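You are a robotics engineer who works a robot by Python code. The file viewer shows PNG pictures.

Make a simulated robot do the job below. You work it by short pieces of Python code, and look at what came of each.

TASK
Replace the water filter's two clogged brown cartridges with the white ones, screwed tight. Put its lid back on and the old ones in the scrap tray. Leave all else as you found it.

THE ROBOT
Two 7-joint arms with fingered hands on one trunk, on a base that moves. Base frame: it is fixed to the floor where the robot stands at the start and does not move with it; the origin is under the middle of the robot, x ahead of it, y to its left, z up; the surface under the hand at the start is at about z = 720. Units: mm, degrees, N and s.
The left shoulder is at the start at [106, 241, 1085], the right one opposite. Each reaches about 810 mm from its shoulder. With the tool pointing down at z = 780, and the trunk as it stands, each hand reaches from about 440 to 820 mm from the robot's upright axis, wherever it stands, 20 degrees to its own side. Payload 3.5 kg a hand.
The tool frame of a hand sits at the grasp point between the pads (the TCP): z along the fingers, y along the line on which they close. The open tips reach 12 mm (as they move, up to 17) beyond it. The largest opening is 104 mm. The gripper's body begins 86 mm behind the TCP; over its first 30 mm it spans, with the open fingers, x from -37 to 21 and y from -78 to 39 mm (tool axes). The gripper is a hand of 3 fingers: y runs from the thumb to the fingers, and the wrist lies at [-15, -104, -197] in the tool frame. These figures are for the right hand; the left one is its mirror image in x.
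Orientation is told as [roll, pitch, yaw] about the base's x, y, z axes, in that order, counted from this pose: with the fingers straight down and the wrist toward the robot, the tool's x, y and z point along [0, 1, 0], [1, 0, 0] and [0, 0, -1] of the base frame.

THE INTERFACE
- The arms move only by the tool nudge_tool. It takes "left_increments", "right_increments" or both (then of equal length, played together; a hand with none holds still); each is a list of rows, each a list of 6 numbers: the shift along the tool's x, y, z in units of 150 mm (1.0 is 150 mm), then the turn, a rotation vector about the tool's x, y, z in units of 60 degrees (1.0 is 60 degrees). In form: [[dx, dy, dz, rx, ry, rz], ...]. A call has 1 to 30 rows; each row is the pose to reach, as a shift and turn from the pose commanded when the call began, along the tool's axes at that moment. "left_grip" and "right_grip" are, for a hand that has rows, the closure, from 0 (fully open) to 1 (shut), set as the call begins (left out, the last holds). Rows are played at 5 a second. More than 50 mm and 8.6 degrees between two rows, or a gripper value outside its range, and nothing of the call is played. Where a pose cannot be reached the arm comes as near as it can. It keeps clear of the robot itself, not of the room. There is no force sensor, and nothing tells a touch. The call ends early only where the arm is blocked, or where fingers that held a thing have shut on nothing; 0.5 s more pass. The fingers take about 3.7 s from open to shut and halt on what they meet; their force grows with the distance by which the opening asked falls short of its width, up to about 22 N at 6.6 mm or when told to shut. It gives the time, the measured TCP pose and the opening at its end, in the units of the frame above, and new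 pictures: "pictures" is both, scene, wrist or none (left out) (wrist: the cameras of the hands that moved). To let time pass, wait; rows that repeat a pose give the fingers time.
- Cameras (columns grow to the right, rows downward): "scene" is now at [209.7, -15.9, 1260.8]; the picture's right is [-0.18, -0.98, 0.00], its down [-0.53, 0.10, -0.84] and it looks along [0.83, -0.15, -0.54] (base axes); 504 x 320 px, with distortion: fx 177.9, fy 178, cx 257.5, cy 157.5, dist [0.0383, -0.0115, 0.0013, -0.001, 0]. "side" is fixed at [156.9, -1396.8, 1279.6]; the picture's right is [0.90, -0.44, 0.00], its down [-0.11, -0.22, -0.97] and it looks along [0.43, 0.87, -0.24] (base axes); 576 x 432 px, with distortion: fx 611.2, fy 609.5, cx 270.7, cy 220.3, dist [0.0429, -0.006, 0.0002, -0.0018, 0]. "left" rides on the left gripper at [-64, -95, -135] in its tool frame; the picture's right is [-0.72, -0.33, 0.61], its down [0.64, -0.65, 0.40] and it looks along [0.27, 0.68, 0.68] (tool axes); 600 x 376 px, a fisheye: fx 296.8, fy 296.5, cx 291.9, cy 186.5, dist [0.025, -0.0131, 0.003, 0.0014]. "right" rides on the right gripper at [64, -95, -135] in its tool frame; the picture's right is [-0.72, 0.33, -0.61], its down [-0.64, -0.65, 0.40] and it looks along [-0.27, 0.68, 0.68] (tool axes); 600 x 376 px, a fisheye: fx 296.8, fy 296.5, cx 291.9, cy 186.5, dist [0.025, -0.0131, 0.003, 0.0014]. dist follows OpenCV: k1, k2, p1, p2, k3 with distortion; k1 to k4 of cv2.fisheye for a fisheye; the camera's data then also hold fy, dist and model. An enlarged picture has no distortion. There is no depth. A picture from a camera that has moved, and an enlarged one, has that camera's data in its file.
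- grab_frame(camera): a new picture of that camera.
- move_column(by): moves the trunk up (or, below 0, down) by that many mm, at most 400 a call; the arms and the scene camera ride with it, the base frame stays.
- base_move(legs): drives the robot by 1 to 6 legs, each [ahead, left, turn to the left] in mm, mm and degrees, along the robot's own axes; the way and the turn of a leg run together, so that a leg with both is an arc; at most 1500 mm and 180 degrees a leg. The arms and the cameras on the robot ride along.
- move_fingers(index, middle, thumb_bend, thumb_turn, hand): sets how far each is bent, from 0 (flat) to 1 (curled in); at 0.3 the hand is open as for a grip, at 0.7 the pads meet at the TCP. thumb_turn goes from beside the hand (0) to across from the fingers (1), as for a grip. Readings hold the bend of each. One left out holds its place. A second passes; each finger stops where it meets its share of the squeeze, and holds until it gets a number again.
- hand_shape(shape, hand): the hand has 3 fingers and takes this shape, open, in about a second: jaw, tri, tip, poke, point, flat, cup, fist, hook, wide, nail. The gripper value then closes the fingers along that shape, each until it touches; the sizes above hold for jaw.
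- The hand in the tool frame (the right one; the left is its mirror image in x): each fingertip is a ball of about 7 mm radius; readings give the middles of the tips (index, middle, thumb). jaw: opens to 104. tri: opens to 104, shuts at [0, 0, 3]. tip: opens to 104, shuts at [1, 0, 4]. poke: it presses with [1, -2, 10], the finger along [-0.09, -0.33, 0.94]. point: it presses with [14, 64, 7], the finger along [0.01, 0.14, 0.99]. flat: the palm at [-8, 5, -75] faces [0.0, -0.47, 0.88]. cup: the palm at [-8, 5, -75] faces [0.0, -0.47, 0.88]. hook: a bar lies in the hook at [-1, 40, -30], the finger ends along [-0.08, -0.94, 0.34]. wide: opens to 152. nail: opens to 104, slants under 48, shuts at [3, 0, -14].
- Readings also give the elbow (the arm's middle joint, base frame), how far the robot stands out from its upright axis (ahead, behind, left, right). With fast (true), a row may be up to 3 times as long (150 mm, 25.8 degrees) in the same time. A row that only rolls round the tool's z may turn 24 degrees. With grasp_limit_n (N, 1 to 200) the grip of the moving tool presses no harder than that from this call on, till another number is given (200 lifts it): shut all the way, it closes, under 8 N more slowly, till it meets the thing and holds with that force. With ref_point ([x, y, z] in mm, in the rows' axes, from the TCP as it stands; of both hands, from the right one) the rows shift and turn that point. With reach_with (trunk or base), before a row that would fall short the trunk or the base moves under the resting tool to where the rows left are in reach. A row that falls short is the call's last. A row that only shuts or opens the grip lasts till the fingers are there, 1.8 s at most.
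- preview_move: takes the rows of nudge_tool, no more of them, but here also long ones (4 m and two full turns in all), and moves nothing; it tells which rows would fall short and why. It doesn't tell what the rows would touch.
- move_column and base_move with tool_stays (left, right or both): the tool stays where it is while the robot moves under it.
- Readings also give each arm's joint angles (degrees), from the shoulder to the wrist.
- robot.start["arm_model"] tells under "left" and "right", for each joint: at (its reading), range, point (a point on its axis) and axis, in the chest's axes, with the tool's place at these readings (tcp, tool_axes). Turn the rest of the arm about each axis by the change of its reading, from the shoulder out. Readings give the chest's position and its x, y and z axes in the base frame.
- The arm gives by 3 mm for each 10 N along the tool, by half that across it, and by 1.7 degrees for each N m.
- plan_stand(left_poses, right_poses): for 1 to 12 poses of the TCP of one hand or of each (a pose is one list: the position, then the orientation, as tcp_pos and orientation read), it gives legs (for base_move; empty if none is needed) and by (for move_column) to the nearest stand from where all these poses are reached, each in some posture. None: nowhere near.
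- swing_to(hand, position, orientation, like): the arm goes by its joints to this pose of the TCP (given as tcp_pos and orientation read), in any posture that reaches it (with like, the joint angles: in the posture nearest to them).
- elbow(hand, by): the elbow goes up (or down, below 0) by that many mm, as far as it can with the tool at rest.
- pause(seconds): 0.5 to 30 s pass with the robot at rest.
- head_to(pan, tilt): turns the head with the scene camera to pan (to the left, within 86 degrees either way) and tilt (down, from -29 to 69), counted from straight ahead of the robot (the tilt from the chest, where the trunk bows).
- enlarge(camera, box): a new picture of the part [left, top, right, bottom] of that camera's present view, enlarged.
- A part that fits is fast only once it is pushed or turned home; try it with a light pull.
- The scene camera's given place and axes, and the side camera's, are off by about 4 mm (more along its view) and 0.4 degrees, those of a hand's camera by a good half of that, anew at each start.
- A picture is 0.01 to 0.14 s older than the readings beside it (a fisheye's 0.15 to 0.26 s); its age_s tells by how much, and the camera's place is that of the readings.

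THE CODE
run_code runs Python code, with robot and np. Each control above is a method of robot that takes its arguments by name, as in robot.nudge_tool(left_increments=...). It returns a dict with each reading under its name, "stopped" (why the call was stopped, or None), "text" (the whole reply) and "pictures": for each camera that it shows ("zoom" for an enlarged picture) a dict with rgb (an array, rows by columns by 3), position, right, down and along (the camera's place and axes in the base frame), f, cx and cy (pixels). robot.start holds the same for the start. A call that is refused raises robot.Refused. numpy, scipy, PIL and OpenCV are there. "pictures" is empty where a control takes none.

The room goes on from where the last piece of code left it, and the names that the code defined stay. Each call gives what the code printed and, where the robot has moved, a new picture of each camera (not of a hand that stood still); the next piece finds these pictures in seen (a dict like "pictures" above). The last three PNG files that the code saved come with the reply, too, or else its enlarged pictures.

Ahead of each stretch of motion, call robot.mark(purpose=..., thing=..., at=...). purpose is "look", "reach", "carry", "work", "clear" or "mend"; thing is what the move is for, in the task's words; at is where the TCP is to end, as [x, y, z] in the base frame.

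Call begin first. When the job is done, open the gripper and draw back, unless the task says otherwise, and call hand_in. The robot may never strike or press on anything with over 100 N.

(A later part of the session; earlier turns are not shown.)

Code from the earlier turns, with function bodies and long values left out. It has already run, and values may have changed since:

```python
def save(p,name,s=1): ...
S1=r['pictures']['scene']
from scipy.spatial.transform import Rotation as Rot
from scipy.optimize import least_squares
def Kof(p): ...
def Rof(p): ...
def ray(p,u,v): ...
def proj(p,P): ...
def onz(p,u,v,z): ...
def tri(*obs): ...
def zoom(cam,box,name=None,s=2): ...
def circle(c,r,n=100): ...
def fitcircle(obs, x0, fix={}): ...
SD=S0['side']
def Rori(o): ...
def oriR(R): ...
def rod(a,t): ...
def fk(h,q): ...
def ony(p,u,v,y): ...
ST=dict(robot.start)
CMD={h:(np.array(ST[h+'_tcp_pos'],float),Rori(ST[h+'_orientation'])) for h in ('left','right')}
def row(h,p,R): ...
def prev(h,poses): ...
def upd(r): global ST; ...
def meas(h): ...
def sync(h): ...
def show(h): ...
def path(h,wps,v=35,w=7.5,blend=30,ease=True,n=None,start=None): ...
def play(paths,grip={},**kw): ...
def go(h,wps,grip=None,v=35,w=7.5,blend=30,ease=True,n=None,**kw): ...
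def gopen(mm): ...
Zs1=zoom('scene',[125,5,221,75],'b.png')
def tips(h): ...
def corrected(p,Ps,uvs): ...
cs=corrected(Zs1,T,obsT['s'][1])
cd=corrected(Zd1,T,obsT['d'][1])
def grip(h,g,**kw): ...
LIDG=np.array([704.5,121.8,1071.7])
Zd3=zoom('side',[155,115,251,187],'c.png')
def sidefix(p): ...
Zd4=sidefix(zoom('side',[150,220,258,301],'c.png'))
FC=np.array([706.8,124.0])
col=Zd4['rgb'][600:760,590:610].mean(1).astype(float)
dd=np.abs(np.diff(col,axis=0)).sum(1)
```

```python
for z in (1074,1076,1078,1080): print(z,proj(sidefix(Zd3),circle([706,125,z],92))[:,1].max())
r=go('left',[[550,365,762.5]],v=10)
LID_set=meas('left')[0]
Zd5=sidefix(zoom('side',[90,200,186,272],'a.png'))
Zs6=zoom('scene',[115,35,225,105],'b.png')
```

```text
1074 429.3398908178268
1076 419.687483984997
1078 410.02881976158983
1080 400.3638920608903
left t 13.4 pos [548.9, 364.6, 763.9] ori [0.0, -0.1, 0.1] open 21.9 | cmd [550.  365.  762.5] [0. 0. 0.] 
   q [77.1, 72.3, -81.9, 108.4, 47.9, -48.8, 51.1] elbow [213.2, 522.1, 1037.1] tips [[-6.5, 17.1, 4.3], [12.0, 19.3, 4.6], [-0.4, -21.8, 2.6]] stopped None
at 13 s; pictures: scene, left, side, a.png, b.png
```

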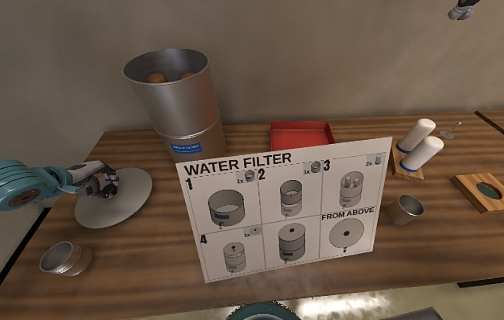

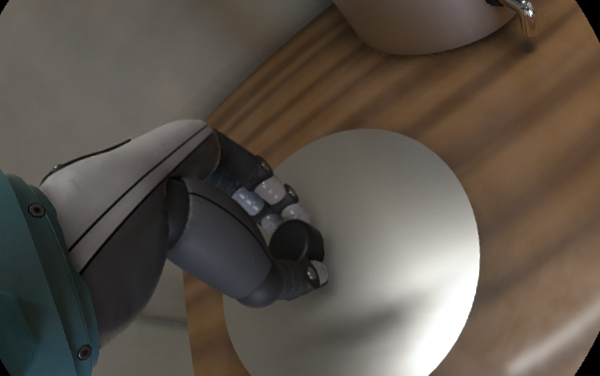

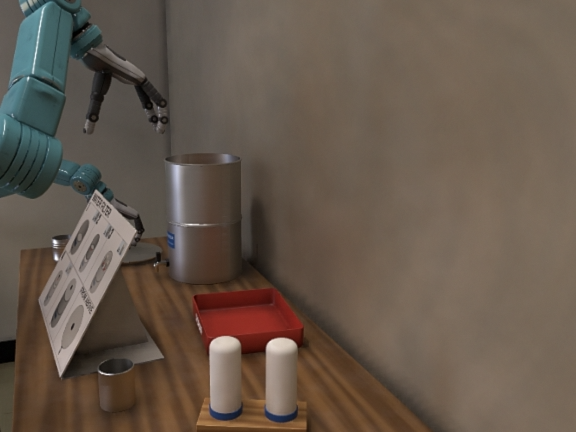

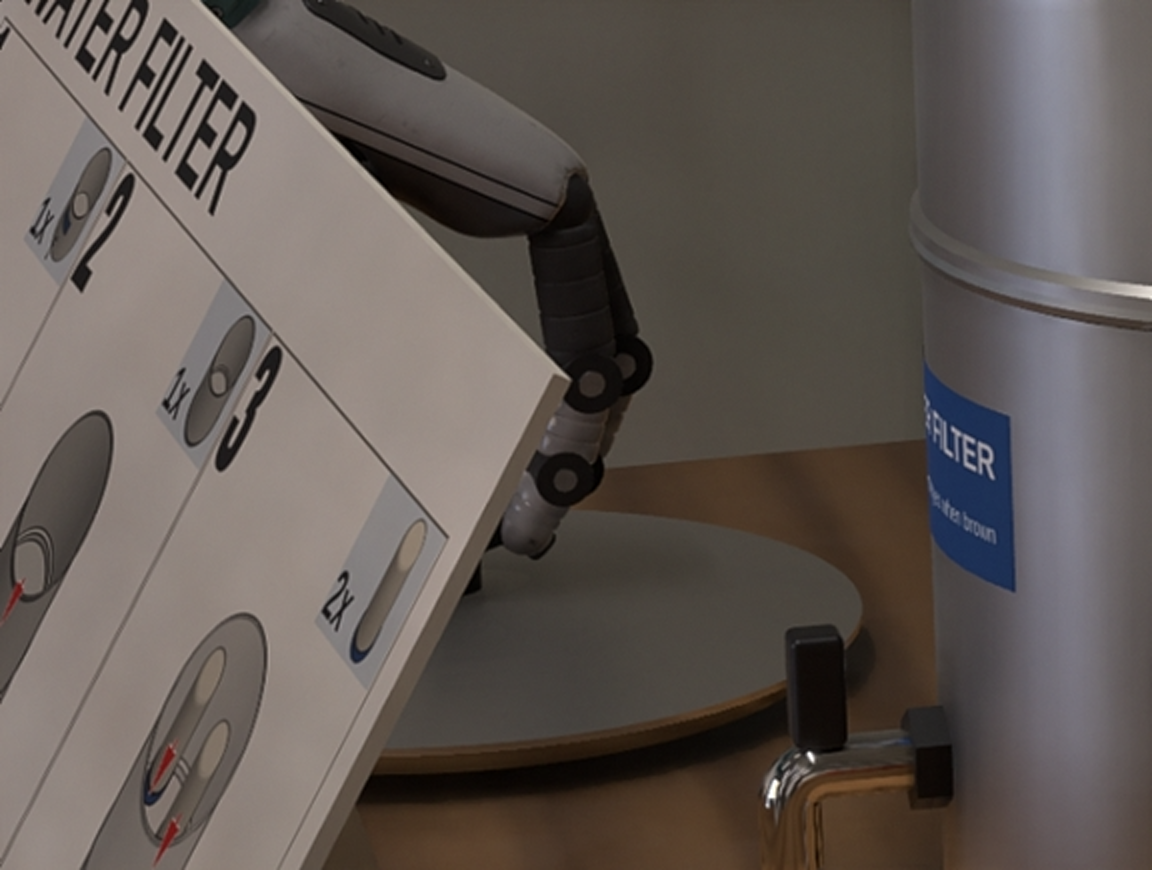

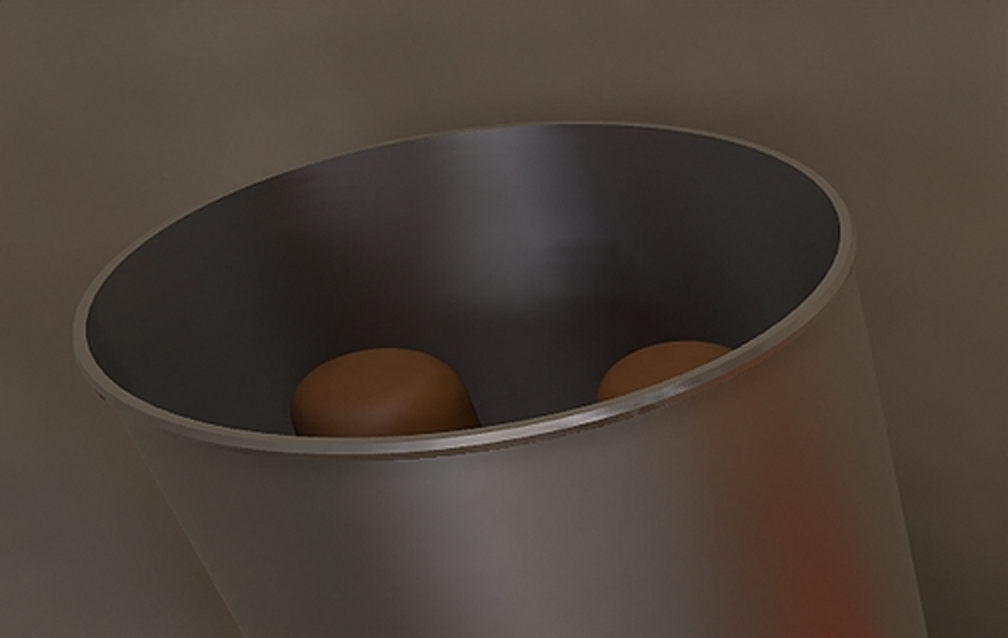

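```python
def scenefix(p):
    q=dict(p);M=Rof(cs)@Rof(Zs1).T;Rn=M@Rof(p)
    q['right'],q['down'],q['along']=Rn;return q
for z in (1000,1005,1010,1015): print(z,onz(scenefix(Zs6),378,378,z),onz(scenefix(Zs6),672,370,z))
print('left wall',onz(SD,8,364,0),onz(S1,0,290,0),onz(S1,50,210,0))
robot.mark(purpose='clear',thing='lid of the water filter',at=[540,365,860])
r=go('left',[[550,365,761.5]],grip=gopen(62),n=1)
if ST['left_opening']<50: r=grip('left',gopen(62))
r=go('left',[[550,365,810],[540,365,860]],pictures='wrist')
Fl3=r['pictures']['left']
robot.mark(purpose='reach',thing='brown cartridges',at=[398,-336,1174])
r=upd(robot.move_column(by=150,tool_stays='right'));print(r['text'])
```

```text
1000 [ 731.86  172.7  1000.  ] [ 721.21   85.15 1000.  ]
1005 [ 720.5   168.74 1005.  ] [ 710.07   83.06 1005.  ]
1010 [ 709.14  164.78 1010.  ] [ 698.94   80.96 1010.  ]
1015 [ 697.78  160.83 1015.  ] [ 687.8    78.87 1015.  ]
left wall [ 219.3  1359.56    0.  ] [ 531.79 1361.78    0.  ] [ 997.96 1338.07    0.  ]
left t 15.0 pos [549.1, 365.9, 761.9] ori [0.0, -0.1, 0.0] open 62.5 | cmd [550.  365.  761.5] [0. 0. 0.] 
   q [77.0, 72.3, -81.9, 108.1, 47.7, -48.6, 51.0] elbow [214.2, 519.6, 1033.6] tips [[-5.6, 37.8, 3.3], [12.4, 37.6, 4.6], [0.0, -38.8, 3.1]] stopped None
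left t 16.5 pos [538.5, 368.4, 859.6] ori [0.0, -0.1, 0.0] open 62.4 | cmd [540. 365. 860.] [0. 0. 0.] 
   q [85.5, 77.4, -74.5, 115.4, 60.6, -60.9, 44.1] elbow [197.4, 529.2, 1063.5] tips [[-5.6, 37.8, 3.3], [12.4, 37.6, 4.6], [0.0, -38.8, 3.1]] stopped None
time_s: 19.3
left_tcp_pos: [538.1, 364.4, 1009.3]
left_orientation: [0.0, 0.0, 0.0]
left_opening: 62.4
left_shape: jaw
left_bend: [0.46, 0.46, 0.46, 1.0]
left_fingertips: [[-5.6, 37.8, 3.3], [12.4, 37.6, 4.6], [0.0, -38.8, 3.1]]
left_joint angles: [57.1, 63.7, -46.1, 103.5, 56.2, -70.1, 33.5]
left_elbow: [189.2, 502.1, 1159.6]
right_tcp_pos: [398.5, -337.6, 1173.3]
right_orientation: [0.0, 0.0, 0.0]
right_opening: 103.9
right_shape: jaw
right_bend: [0.3, 0.3, 0.3, 0.97]
right_fingertips: [[6.6, 58.2, 2.4], [-10.7, 59.9, 4.0], [0.7, -59.4, 2.3]]
right_joint angles: [106.0, 83.2, -70.0, 130.7, -96.7, 87.0, -132.9]
right_elbow: [115.2, -535.8, 1260.8]
trunk travel left (down, up): [-334.0, 420.0]
robot x, y, heading: [4.4, 1.2, -0.1]
stands out: [609.0, 240.0, 576.0, 603.0]
chest position: [37.3, 0.4, 1240.3]
chest axes: [[0.9948, 0.0, -0.1017], [0.0, 1.0, 0.0], [0.1017, 0.0, 0.9948]]
head pan, tilt: [-9.9, 50.0]
at 19 s; pictures: scene, left, side
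```

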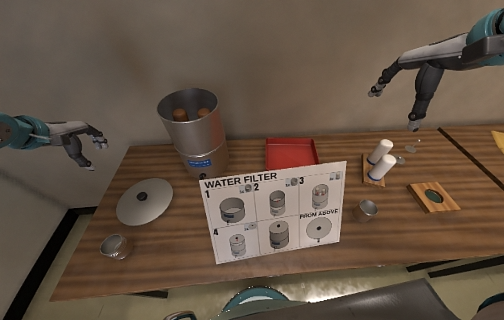

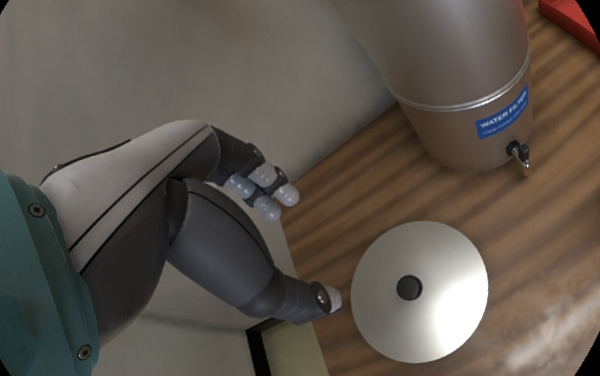

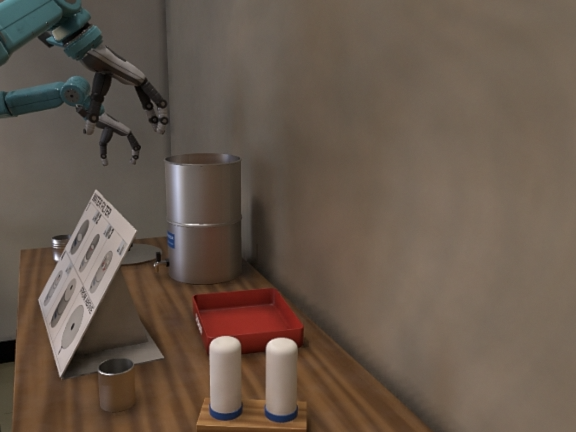

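```python
REFD=sidefix(zoom('side',[140,145,270,290],None,2))
Zs7=scenefix(zoom('scene',[150,78,240,135],None))
robot.mark(purpose='reach',thing='brown cartridges',at=[545,67,1174])
r=upd(robot.base_move(legs=[[20,54,0],[0,0,42]]));print(r['text'])
robot.mark(purpose='look',thing='water filter, scrap tray and white cartridges',at=[545,67,1174])
r=upd(robot.head_to(pan=-58,tilt=38))
sync('left');sync('right')
print(robot.preview_move(right_increments=[[0]*6])['text'],tips('right'))
Fr1=robot.grab_frame(camera='right')['pictures']['right'];save(Fr1,'a.png',2)
```

```text
time_s: 22.3
left_tcp_pos: [174.1, 686.6, 1009.4]
left_orientation: [0.1, 0.0, 42.2]
left_opening: 62.4
left_shape: jaw
left_bend: [0.46, 0.46, 0.46, 1.0]
left_fingertips: [[-5.6, 37.8, 3.3], [12.4, 37.6, 4.6], [0.0, -38.8, 3.1]]
left_joint angles: [57.2, 63.7, -46.1, 103.5, 56.2, -70.0, 33.5]
left_elbow: [-177.4, 554.1, 1159.7]
right_tcp_pos: [541.2, 71.5, 1175.0]
right_orientation: [0.0, 0.0, 42.2]
right_opening: 103.9
right_shape: jaw
right_bend: [0.3, 0.3, 0.3, 0.97]
right_fingertips: [[6.6, 58.2, 2.4], [-10.7, 59.9, 4.0], [0.7, -59.4, 2.3]]
right_joint angles: [106.1, 83.1, -69.9, 130.7, -96.6, 87.1, -132.9]
right_elbow: [466.0, -266.2, 1260.3]
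trunk travel left (down, up): [-334.0, 420.0]
robot x, y, heading: [18.7, 57.2, 42.2]
stands out: [609.0, 240.0, 575.0, 604.0]
chest position: [47.0, 77.4, 1239.6]
chest axes: [[0.7371, 0.6681, -0.1018], [-0.6716, 0.741, 0.0002], [0.0755, 0.0682, 0.9948]]
head pan, tilt: [-9.9, 50.0]
every row is in reach
right fingertips at the last pose, as now bent (base frame): [[581.0, 115.0, 1171.0], [593.0, 103.0, 1170.0], [498.0, 32.0, 1172.0]] [[ 579.78  115.78 1172.7 ]
 [ 592.66  104.11 1171.1 ]
 [ 496.63   32.42 1172.8 ]]
at 24 s; pictures: scene, right, left, side, a.png
```

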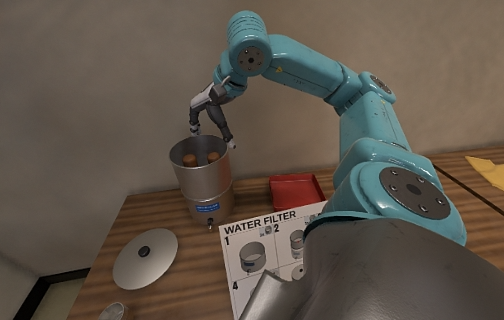

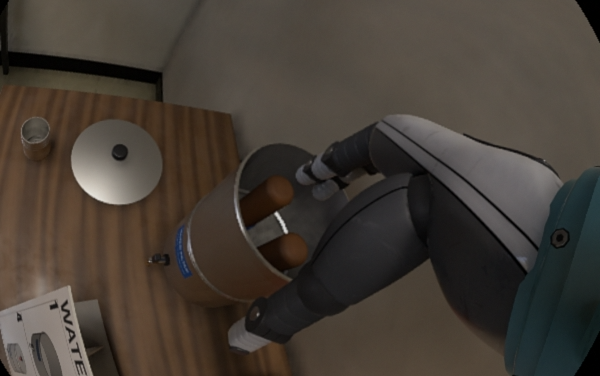

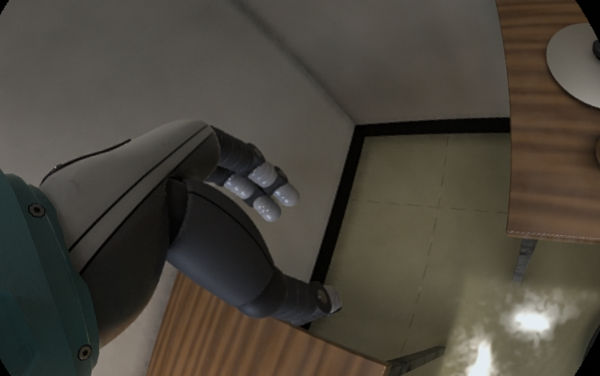

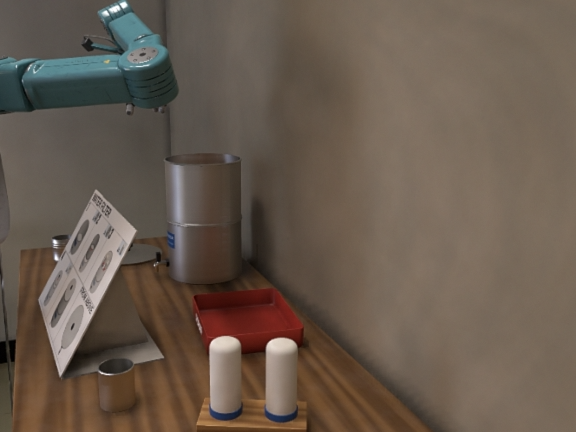

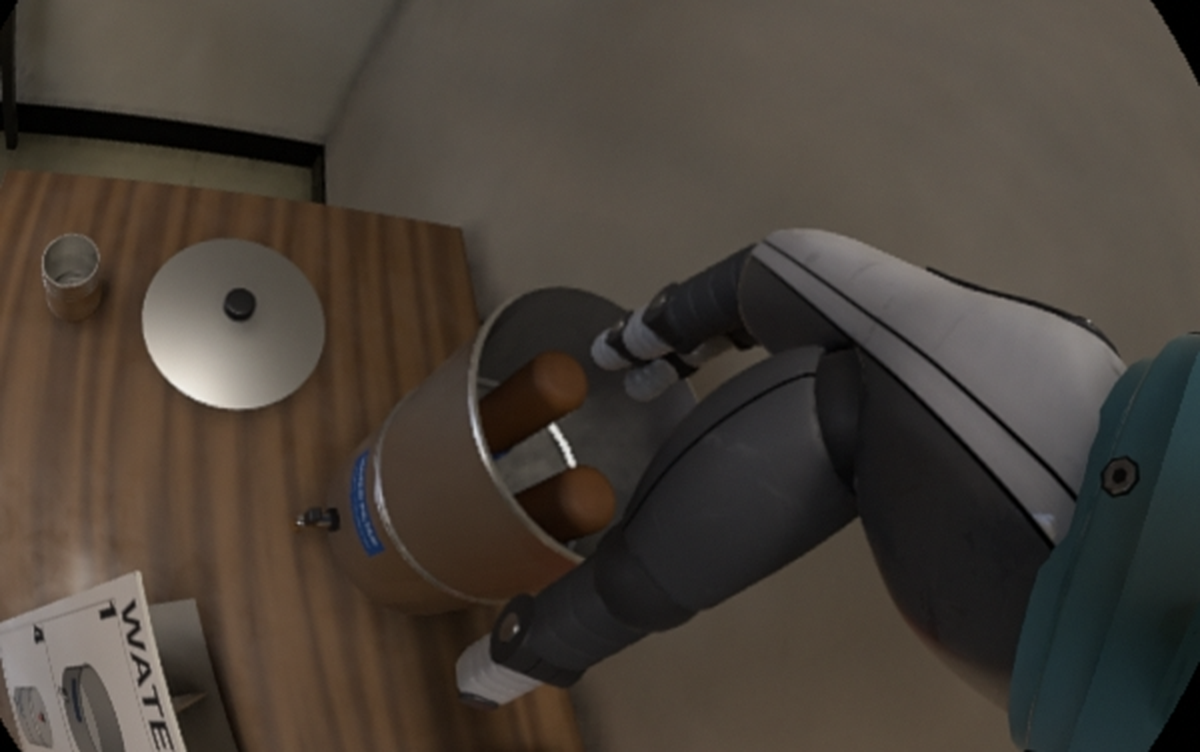

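```python
def zoomh(h,box,name=None,s=1.5):
    p=zoom(h,box,name,s);p['tcp']=meas(h);p['tips']=np.array(ST[h+'_fingertips']);return p
Zr1=zoomh('right',[220,135,370,285],'a.png')
Zs8=zoom('scene',[160,125,245,179],'b.png')
for c,ys in (((702,81.5),range(-45,136,15)),((712,166),range(-75,61,15))):
    ys=list(ys)
    print(ys,prev('right',[[*c,1100,0,0,ys[2]],[*c,995,0,0,ys[2]],[*c,995,0,0,ys[1]]]+[[*c,995,0,0,a] for a in ys]))
```

```text
[-45, -30, -15, 0, 15, 30, 45, 60, 75, 90, 105, 120, 135] right hand would fall short: row 11, 12, 13, 14, 15, 16 (row 11: joint 7 at its end (1 is at the shoulder); short by 1.0 mm and 6.0 degrees; another posture of the arm reaches the last pose; with reach_with the robot looks for a place from which the rows are in reach)
right fingertips at the last pose, as now bent (base frame): [[658.0, 118.0, 991.0], [669.0, 131.0, 990.0], [745.0, 39.0, 992.0]]
[-75, -60, -45, -30, -15, 0, 15, 30, 45, 60] every row is in reach
right fingertips at the last pose, as now bent (base frame): [[737.0, 219.0, 991.0], [752.0, 211.0, 990.0], [684.0, 115.0, 992.0]]
at 24 s; pictures: scene, side, a.png, b.png
```

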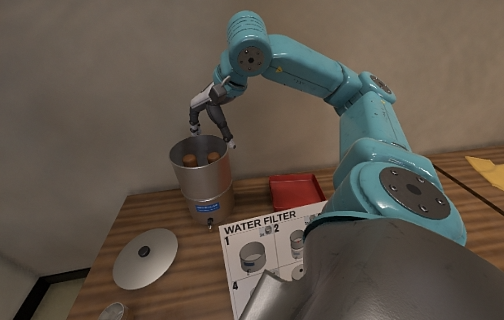

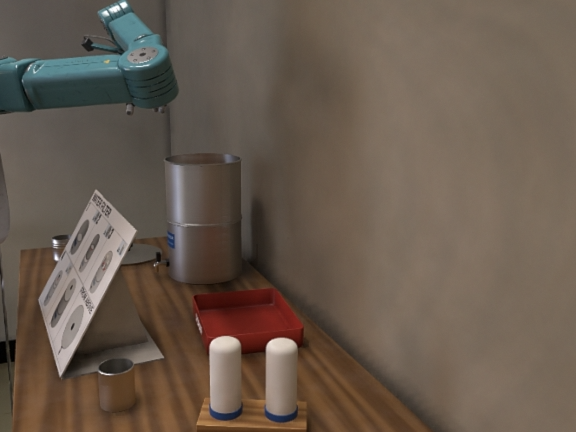

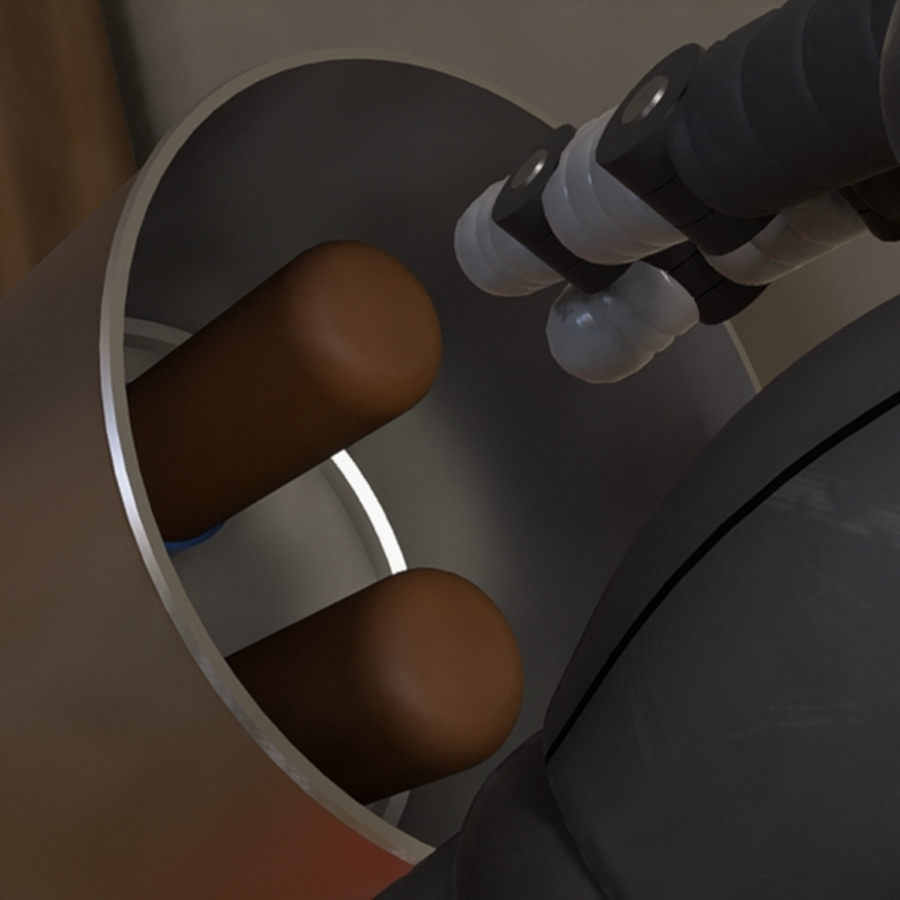

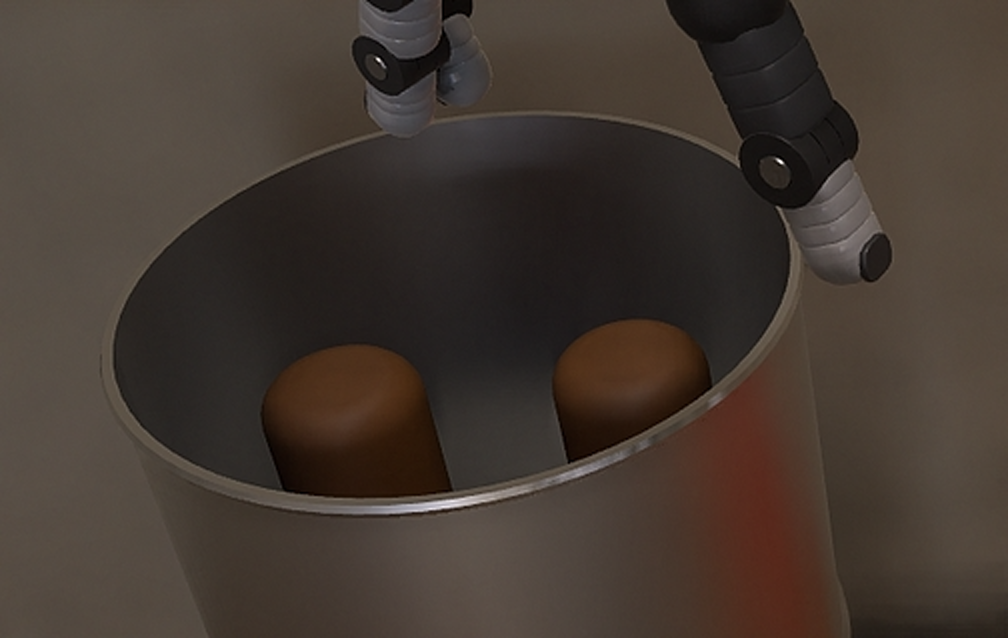

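```python
def chest(): return np.array(ST['chest position'],float),np.array(ST['chest axes'],float).T
def fkb(h,q):
    c,C=chest();p,R,pts,ax=fk(h,q);return c+C@p,C@R,c+pts@C.T,ax@C.T
def swivel(pts):
    s,e,w=pts[1],pts[3],pts[5];n=(w-s)/np.linalg.norm(w-s);d=np.array([0,0,-1.]);d-=n*(n@d);d/=np.linalg.norm(d);o=np.cross(d,n)
    return np.degrees(np.arctan2((e-s)@o,(e-s)@d))
def ik(h,p,R,sw,q0):
    def res(q):
        a,B,pts,_=fkb(h,q);return np.r_[a-p,300*Rot.from_matrix(R.T@B).as_rotvec(),0.3*((swivel(pts)-sw+180)%360-180)]
    s=least_squares(res,q0,method='lm');return s.x,np.linalg.norm(s.fun[:6]),fkb(h,s.x)[2]
qn=np.array(ST['right_joint angles']);print(fkb('right',qn)[0],swivel(fkb('right',qn)[2]),fkb('right',qn)[2][1])
for sw in (50,90):
    q=qn.copy()
    for a in (-35,0,30,60,90,115):
        q,e,pts=ik('right',np.array([702,81.5,995]),Rori([0,0,a]),sw,q);print(sw,a,q.round(0),round(e,1),pts[3].round(0))
for sw in (45,70,90):
    q=qn.copy()
    for P in ([702,81,1170,0,0,20],[660,-150,1100,0,0,0],[650,-260,860,0,0,-10],[600,-450,930,0,0,-30],[556,-623,930,0,0,-50],[556,-623,853,0,0,-50],[479,-581,853,0,0,-30]):
        q,e,pts=ik('right',np.array(P[:3],float),Rori(P[3:]),sw,q);print(sw,P,q.round(0),round(e,1),pts[3].round(0))
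```

```text
[ 542.19   70.95 1173.64] 75.4450590830851 [ 223.23  -87.17 1237.56]
50 -35 [-308.   42.  330.   92. -164.  117.  -95.] 0.0 [ 489. -104. 1093.]
50 0 [-321.   48.  342.  103. -155.   98. -124.] 0.0 [ 472. -157. 1080.]
50 30 [-328.   52.  352.  102. -138.   83. -155.] 0.0 [ 463. -188. 1081.]
50 60 [-325.   54.  353.   91. -116.   78. -192.] 0.0 [ 469. -192. 1094.]
50 90 [-313.   54.  344.   73.  -98.   85. -229.] 0.0 [ 490. -168. 1118.]
50 115 [-297.   50.  331.   53.  -91.   97. -258.] 0.0 [ 510. -125. 1147.]
90 -35 [  88.   57.  -88.   92. -129.  100.  -69.] 0.0 [ 521. -136. 1213.]
90 0 [  84.   69.  -84.  103. -132.   79.  -99.] 0.0 [ 505. -197. 1213.]
90 30 [  79.   75.  -78.  102. -121.   58. -134.] 0.0 [ 489. -231. 1213.]
90 60 [  78.   76.  -77.   91.  -92.   49. -184.] 0.0 [ 487. -234. 1213.]
90 90 [  84.   70.  -82.   73.  -64.   61. -233.] 0.0 [ 503. -202. 1214.]
90 115 [  87.   59.  -85.   53.  -55.   80. -263.] 0.0 [ 519. -148. 1214.]
45 [702, 81, 1170, 0, 0, 20] [  67.   54.  -21.   98. -134.  107. -146.] 0.0 [ 513. -146. 1173.]
45 [660, -150, 1100, 0, 0, 0] [  -7.   60.   52.  118. -131.  106. -146.] 0.0 [ 398. -298. 1108.]
45 [650, -260, 860, 0, 0, -10] [ -21.   31.   51.  103. -151.   70. -161.] 0.0 [ 270. -279. 1008.]
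45 [600, -450, 930, 0, 0, -30] [ -32.   34.   79.   93. -143.   75. -165.] 0.0 [ 248. -322. 1048.]
45 [556, -623, 930, 0, 0, -50] [ -40.   46.   92.   55. -141.   62. -170.] 0.0 [ 282. -353. 1105.]
45 [556, -623, 853, 0, 0, -50] [ -32.   46.   85.   42. -141.   50. -175.] 0.0 [ 300. -340. 1089.]
45 [479, -581, 853, 0, 0, -30] [ -37.   27.   93.   67. -127.   59. -200.] 0.0 [ 205. -325. 1050.]
70 [702, 81, 1170, 0, 0, 20] [  92.   68.  -60.   98. -116.   91. -135.] 0.0 [ 506. -197. 1242.]
70 [660, -150, 1100, 0, 0, 0] [ 127.  111. -100.  119. -118.   87. -134.] 0.0 [ 371. -348. 1192.]
70 [650, -260, 860, 0, 0, -10] [ 142.  137. -134.  103. -144.   59. -142.] 0.0 [ 277. -338. 1076.]
70 [600, -450, 930, 0, 0, -30] [ 127.  142. -107.   93. -131.   62. -150.] 0.0 [ 226. -365. 1116.]
70 [556, -623, 930, 0, 0, -50] [ 125.  133.  -99.   55. -124.   53. -161.] 0.0 [ 264. -372. 1144.]
70 [556, -623, 853, 0, 0, -50] [ 135.  132. -110.   42. -124.   43. -166.] 0.0 [ 288. -357. 1115.]
70 [479, -581, 853, 0, 0, -30] [ 129.  152. -102.   67. -111.   47. -191.] 0.0 [ 181. -352. 1096.]
90 [702, 81, 1170, 0, 0, 20] [ 133.   69. -112.   98. -104.   77. -130.] 0.0 [ 489. -215. 1307.]
90 [660, -150, 1100, 0, 0, 0] [  81.  112.  -68.  118. -110.   71. -127.] 0.0 [ 355. -358. 1271.]
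90 [650, -260, 860, 0, 0, -10] [ 126.  126. -135.  103. -142.   49. -126.] 0.0 [ 299. -364. 1140.]
90 [600, -450, 930, 0, 0, -30] [ 110.  138. -110.   93. -124.   50. -139.] 0.0 [ 228. -384. 1179.]
90 [556, -623, 930, 0, 0, -50] [ 112.  131. -107.   55. -111.   45. -155.] 0.0 [ 262. -382. 1180.]
90 [556, -623, 853, 0, 0, -50] [ 126.  129. -121.   42. -109.   36. -161.] 0.0 [ 289. -366. 1140.]
90 [479, -581, 853, 0, 0, -30] [ 117.  149. -113.   67.  -98.   36. -187.] 0.0 [ 179. -370. 1139.]
at 24 s; pictures: none, as the robot has not moved
```

```python
qf=qn.copy();qf[4]+=180;qf[5]*=-1;qf[6]+=180
PT=np.array([665,78,1150.]);q,e,pts=ik('right',PT,Rori([0,0,0]),85,qf);print(q,e)
for t in np.linspace(0,1,9):
    a=fkb('right',qn+(q-qn)*t);print(t,a[0].round(0),a[2][5].round(0))
robot.mark(purpose='reach',thing='right-hand brown cartridge',at=PT.tolist())
try:
    r=upd(robot.swing_to(hand='right',position=PT.tolist(),orientation=[0,0,0],like=q.tolist()));print(r['text'])
    CMD['right']=(PT,Rori([0,0,0]))
    print(robot.preview_move(right_increments=[[0]*6])['text'],tips('right'))
except robot.Refused as ex: print('refused',ex)
```

```text
[114.02  68.98 -90.96 108.68  64.53 -96.31  76.75] 3.4918856571499464e-13
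0.0 [ 542.   71. 1174.] [ 475.  -10. 1371.]
0.125 [ 463.  163. 1219.] [ 487.   -1. 1369.]
0.25 [ 428.  215. 1320.] [ 498.    8. 1367.]
0.375 [ 471.  230. 1420.] [ 510.   17. 1364.]
0.5 [ 572.  221. 1460.] [ 521.   26. 1361.]
0.625 [ 673.  197. 1420.] [ 531.   36. 1358.]
0.75 [ 728.  165. 1326.] [ 541.   45. 1355.]
0.875 [ 720.  126. 1223.] [ 551.   54. 1351.]
1.0 [ 665.   78. 1150.] [ 561.   63. 1347.]
time_s: 30.1
left_tcp_pos: [173.7, 686.8, 1009.4]
left_orientation: [0.1, 0.0, 42.2]
left_opening: 62.4
left_shape: jaw
left_bend: [0.46, 0.46, 0.46, 1.0]
left_fingertips: [[-5.6, 37.8, 3.3], [12.4, 37.6, 4.6], [0.0, -38.8, 3.1]]
left_joint angles: [57.3, 63.8, -46.9, 103.2, 56.1, -69.4, 33.7]
left_elbow: [-181.0, 553.7, 1165.0]
right_tcp_pos: [665.2, 78.3, 1151.2]
right_orientation: [0.1, 0.0, 0.0]
right_opening: 103.9
right_shape: jaw
right_bend: [0.3, 0.3, 0.3, 0.97]
right_fingertips: [[6.6, 58.2, 2.4], [-10.7, 59.9, 4.0], [0.7, -59.4, 2.3]]
right_joint angles: [114.0, 69.1, -91.7, 108.9, 64.4, -95.7, 77.2]
right_elbow: [497.9, -202.2, 1285.1]
trunk travel left (down, up): [-334.0, 420.0]
robot x, y, heading: [18.7, 57.2, 42.2]
stands out: [609.0, 240.0, 575.0, 577.0]
chest position: [46.1, 77.8, 1243.4]
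chest axes: [[0.737, 0.6685, -0.0996], [-0.6719, 0.7407, 0.0], [0.0738, 0.0669, 0.995]]
head pan, tilt: [-58.0, 38.0]
every row is in reach
right fingertips at the last pose, as now bent (base frame): [[723.0, 84.0, 1147.0], [724.0, 67.0, 1146.0], [606.0, 78.0, 1148.0]] [[ 723.4    84.9  1148.81]
 [ 725.1    67.61 1147.18]
 [ 605.8    79.   1148.9 ]]
at 30 s; pictures: scene, right, side
```

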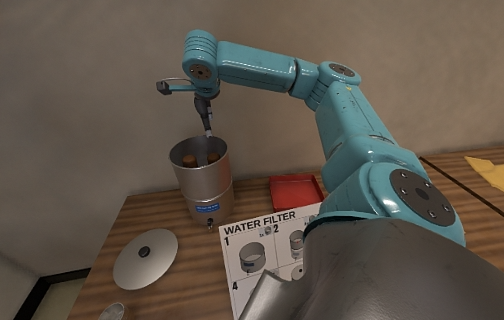

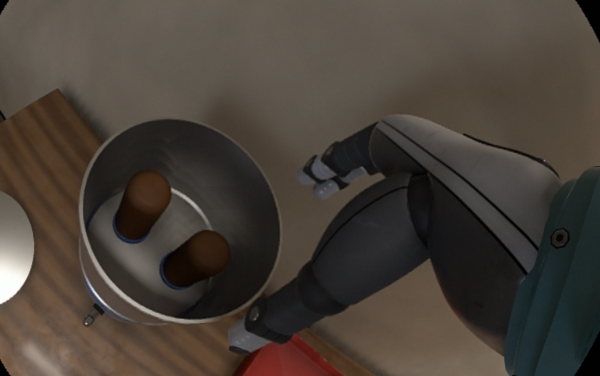

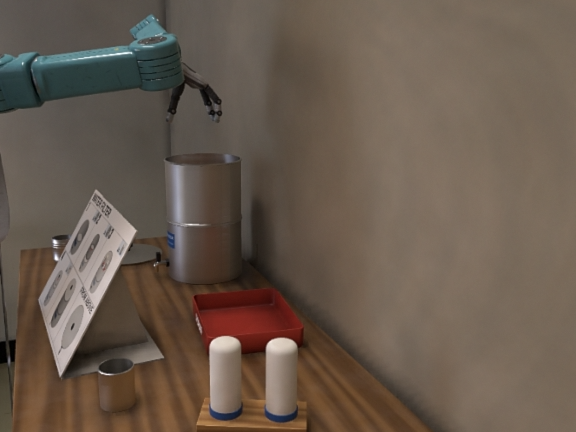

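```python
Zr2=zoomh('right',[70,110,295,335],'a.png',2)
c=(702,81.5)
print(prev('right',[[*c,1060,0,0,-25]]+[[*c,995,0,0,a] for a in range(-25,126,15)]))
robot.mark(purpose='reach',thing='right-hand brown cartridge',at=[702,81.5,995])
r=go('right',[[*c,1062,0,0,-25]],grip=gopen(58),n=9)
Zr3=zoomh('right',[90,130,335,375],'b.png',2)
Zd6=sidefix(zoom('side',[150,100,246,172],'c.png'))
```

```text
every row is in reach
right fingertips at the last pose, as now bent (base frame): [[664.0, 126.0, 992.0], [677.0, 136.0, 991.0], [736.0, 33.0, 993.0]]
right t 32.3 pos [700.9, 82.0, 1062.5] ori [0.1, -0.2, -25.1] open 57.4 | cmd [ 702.    81.5 1062. ] [  0.   0. -25.] 
   q [105.7, 60.3, -99.2, 97.3, 58.4, -97.2, 101.9] elbow [517.5, -155.5, 1262.7] tips [[6.3, 35.4, 4.2], [-10.9, 36.5, 3.9], [0.0, -36.5, 3.3]] stopped None
at 32 s; pictures: scene, right, side, a.png, b.png, c.png
```

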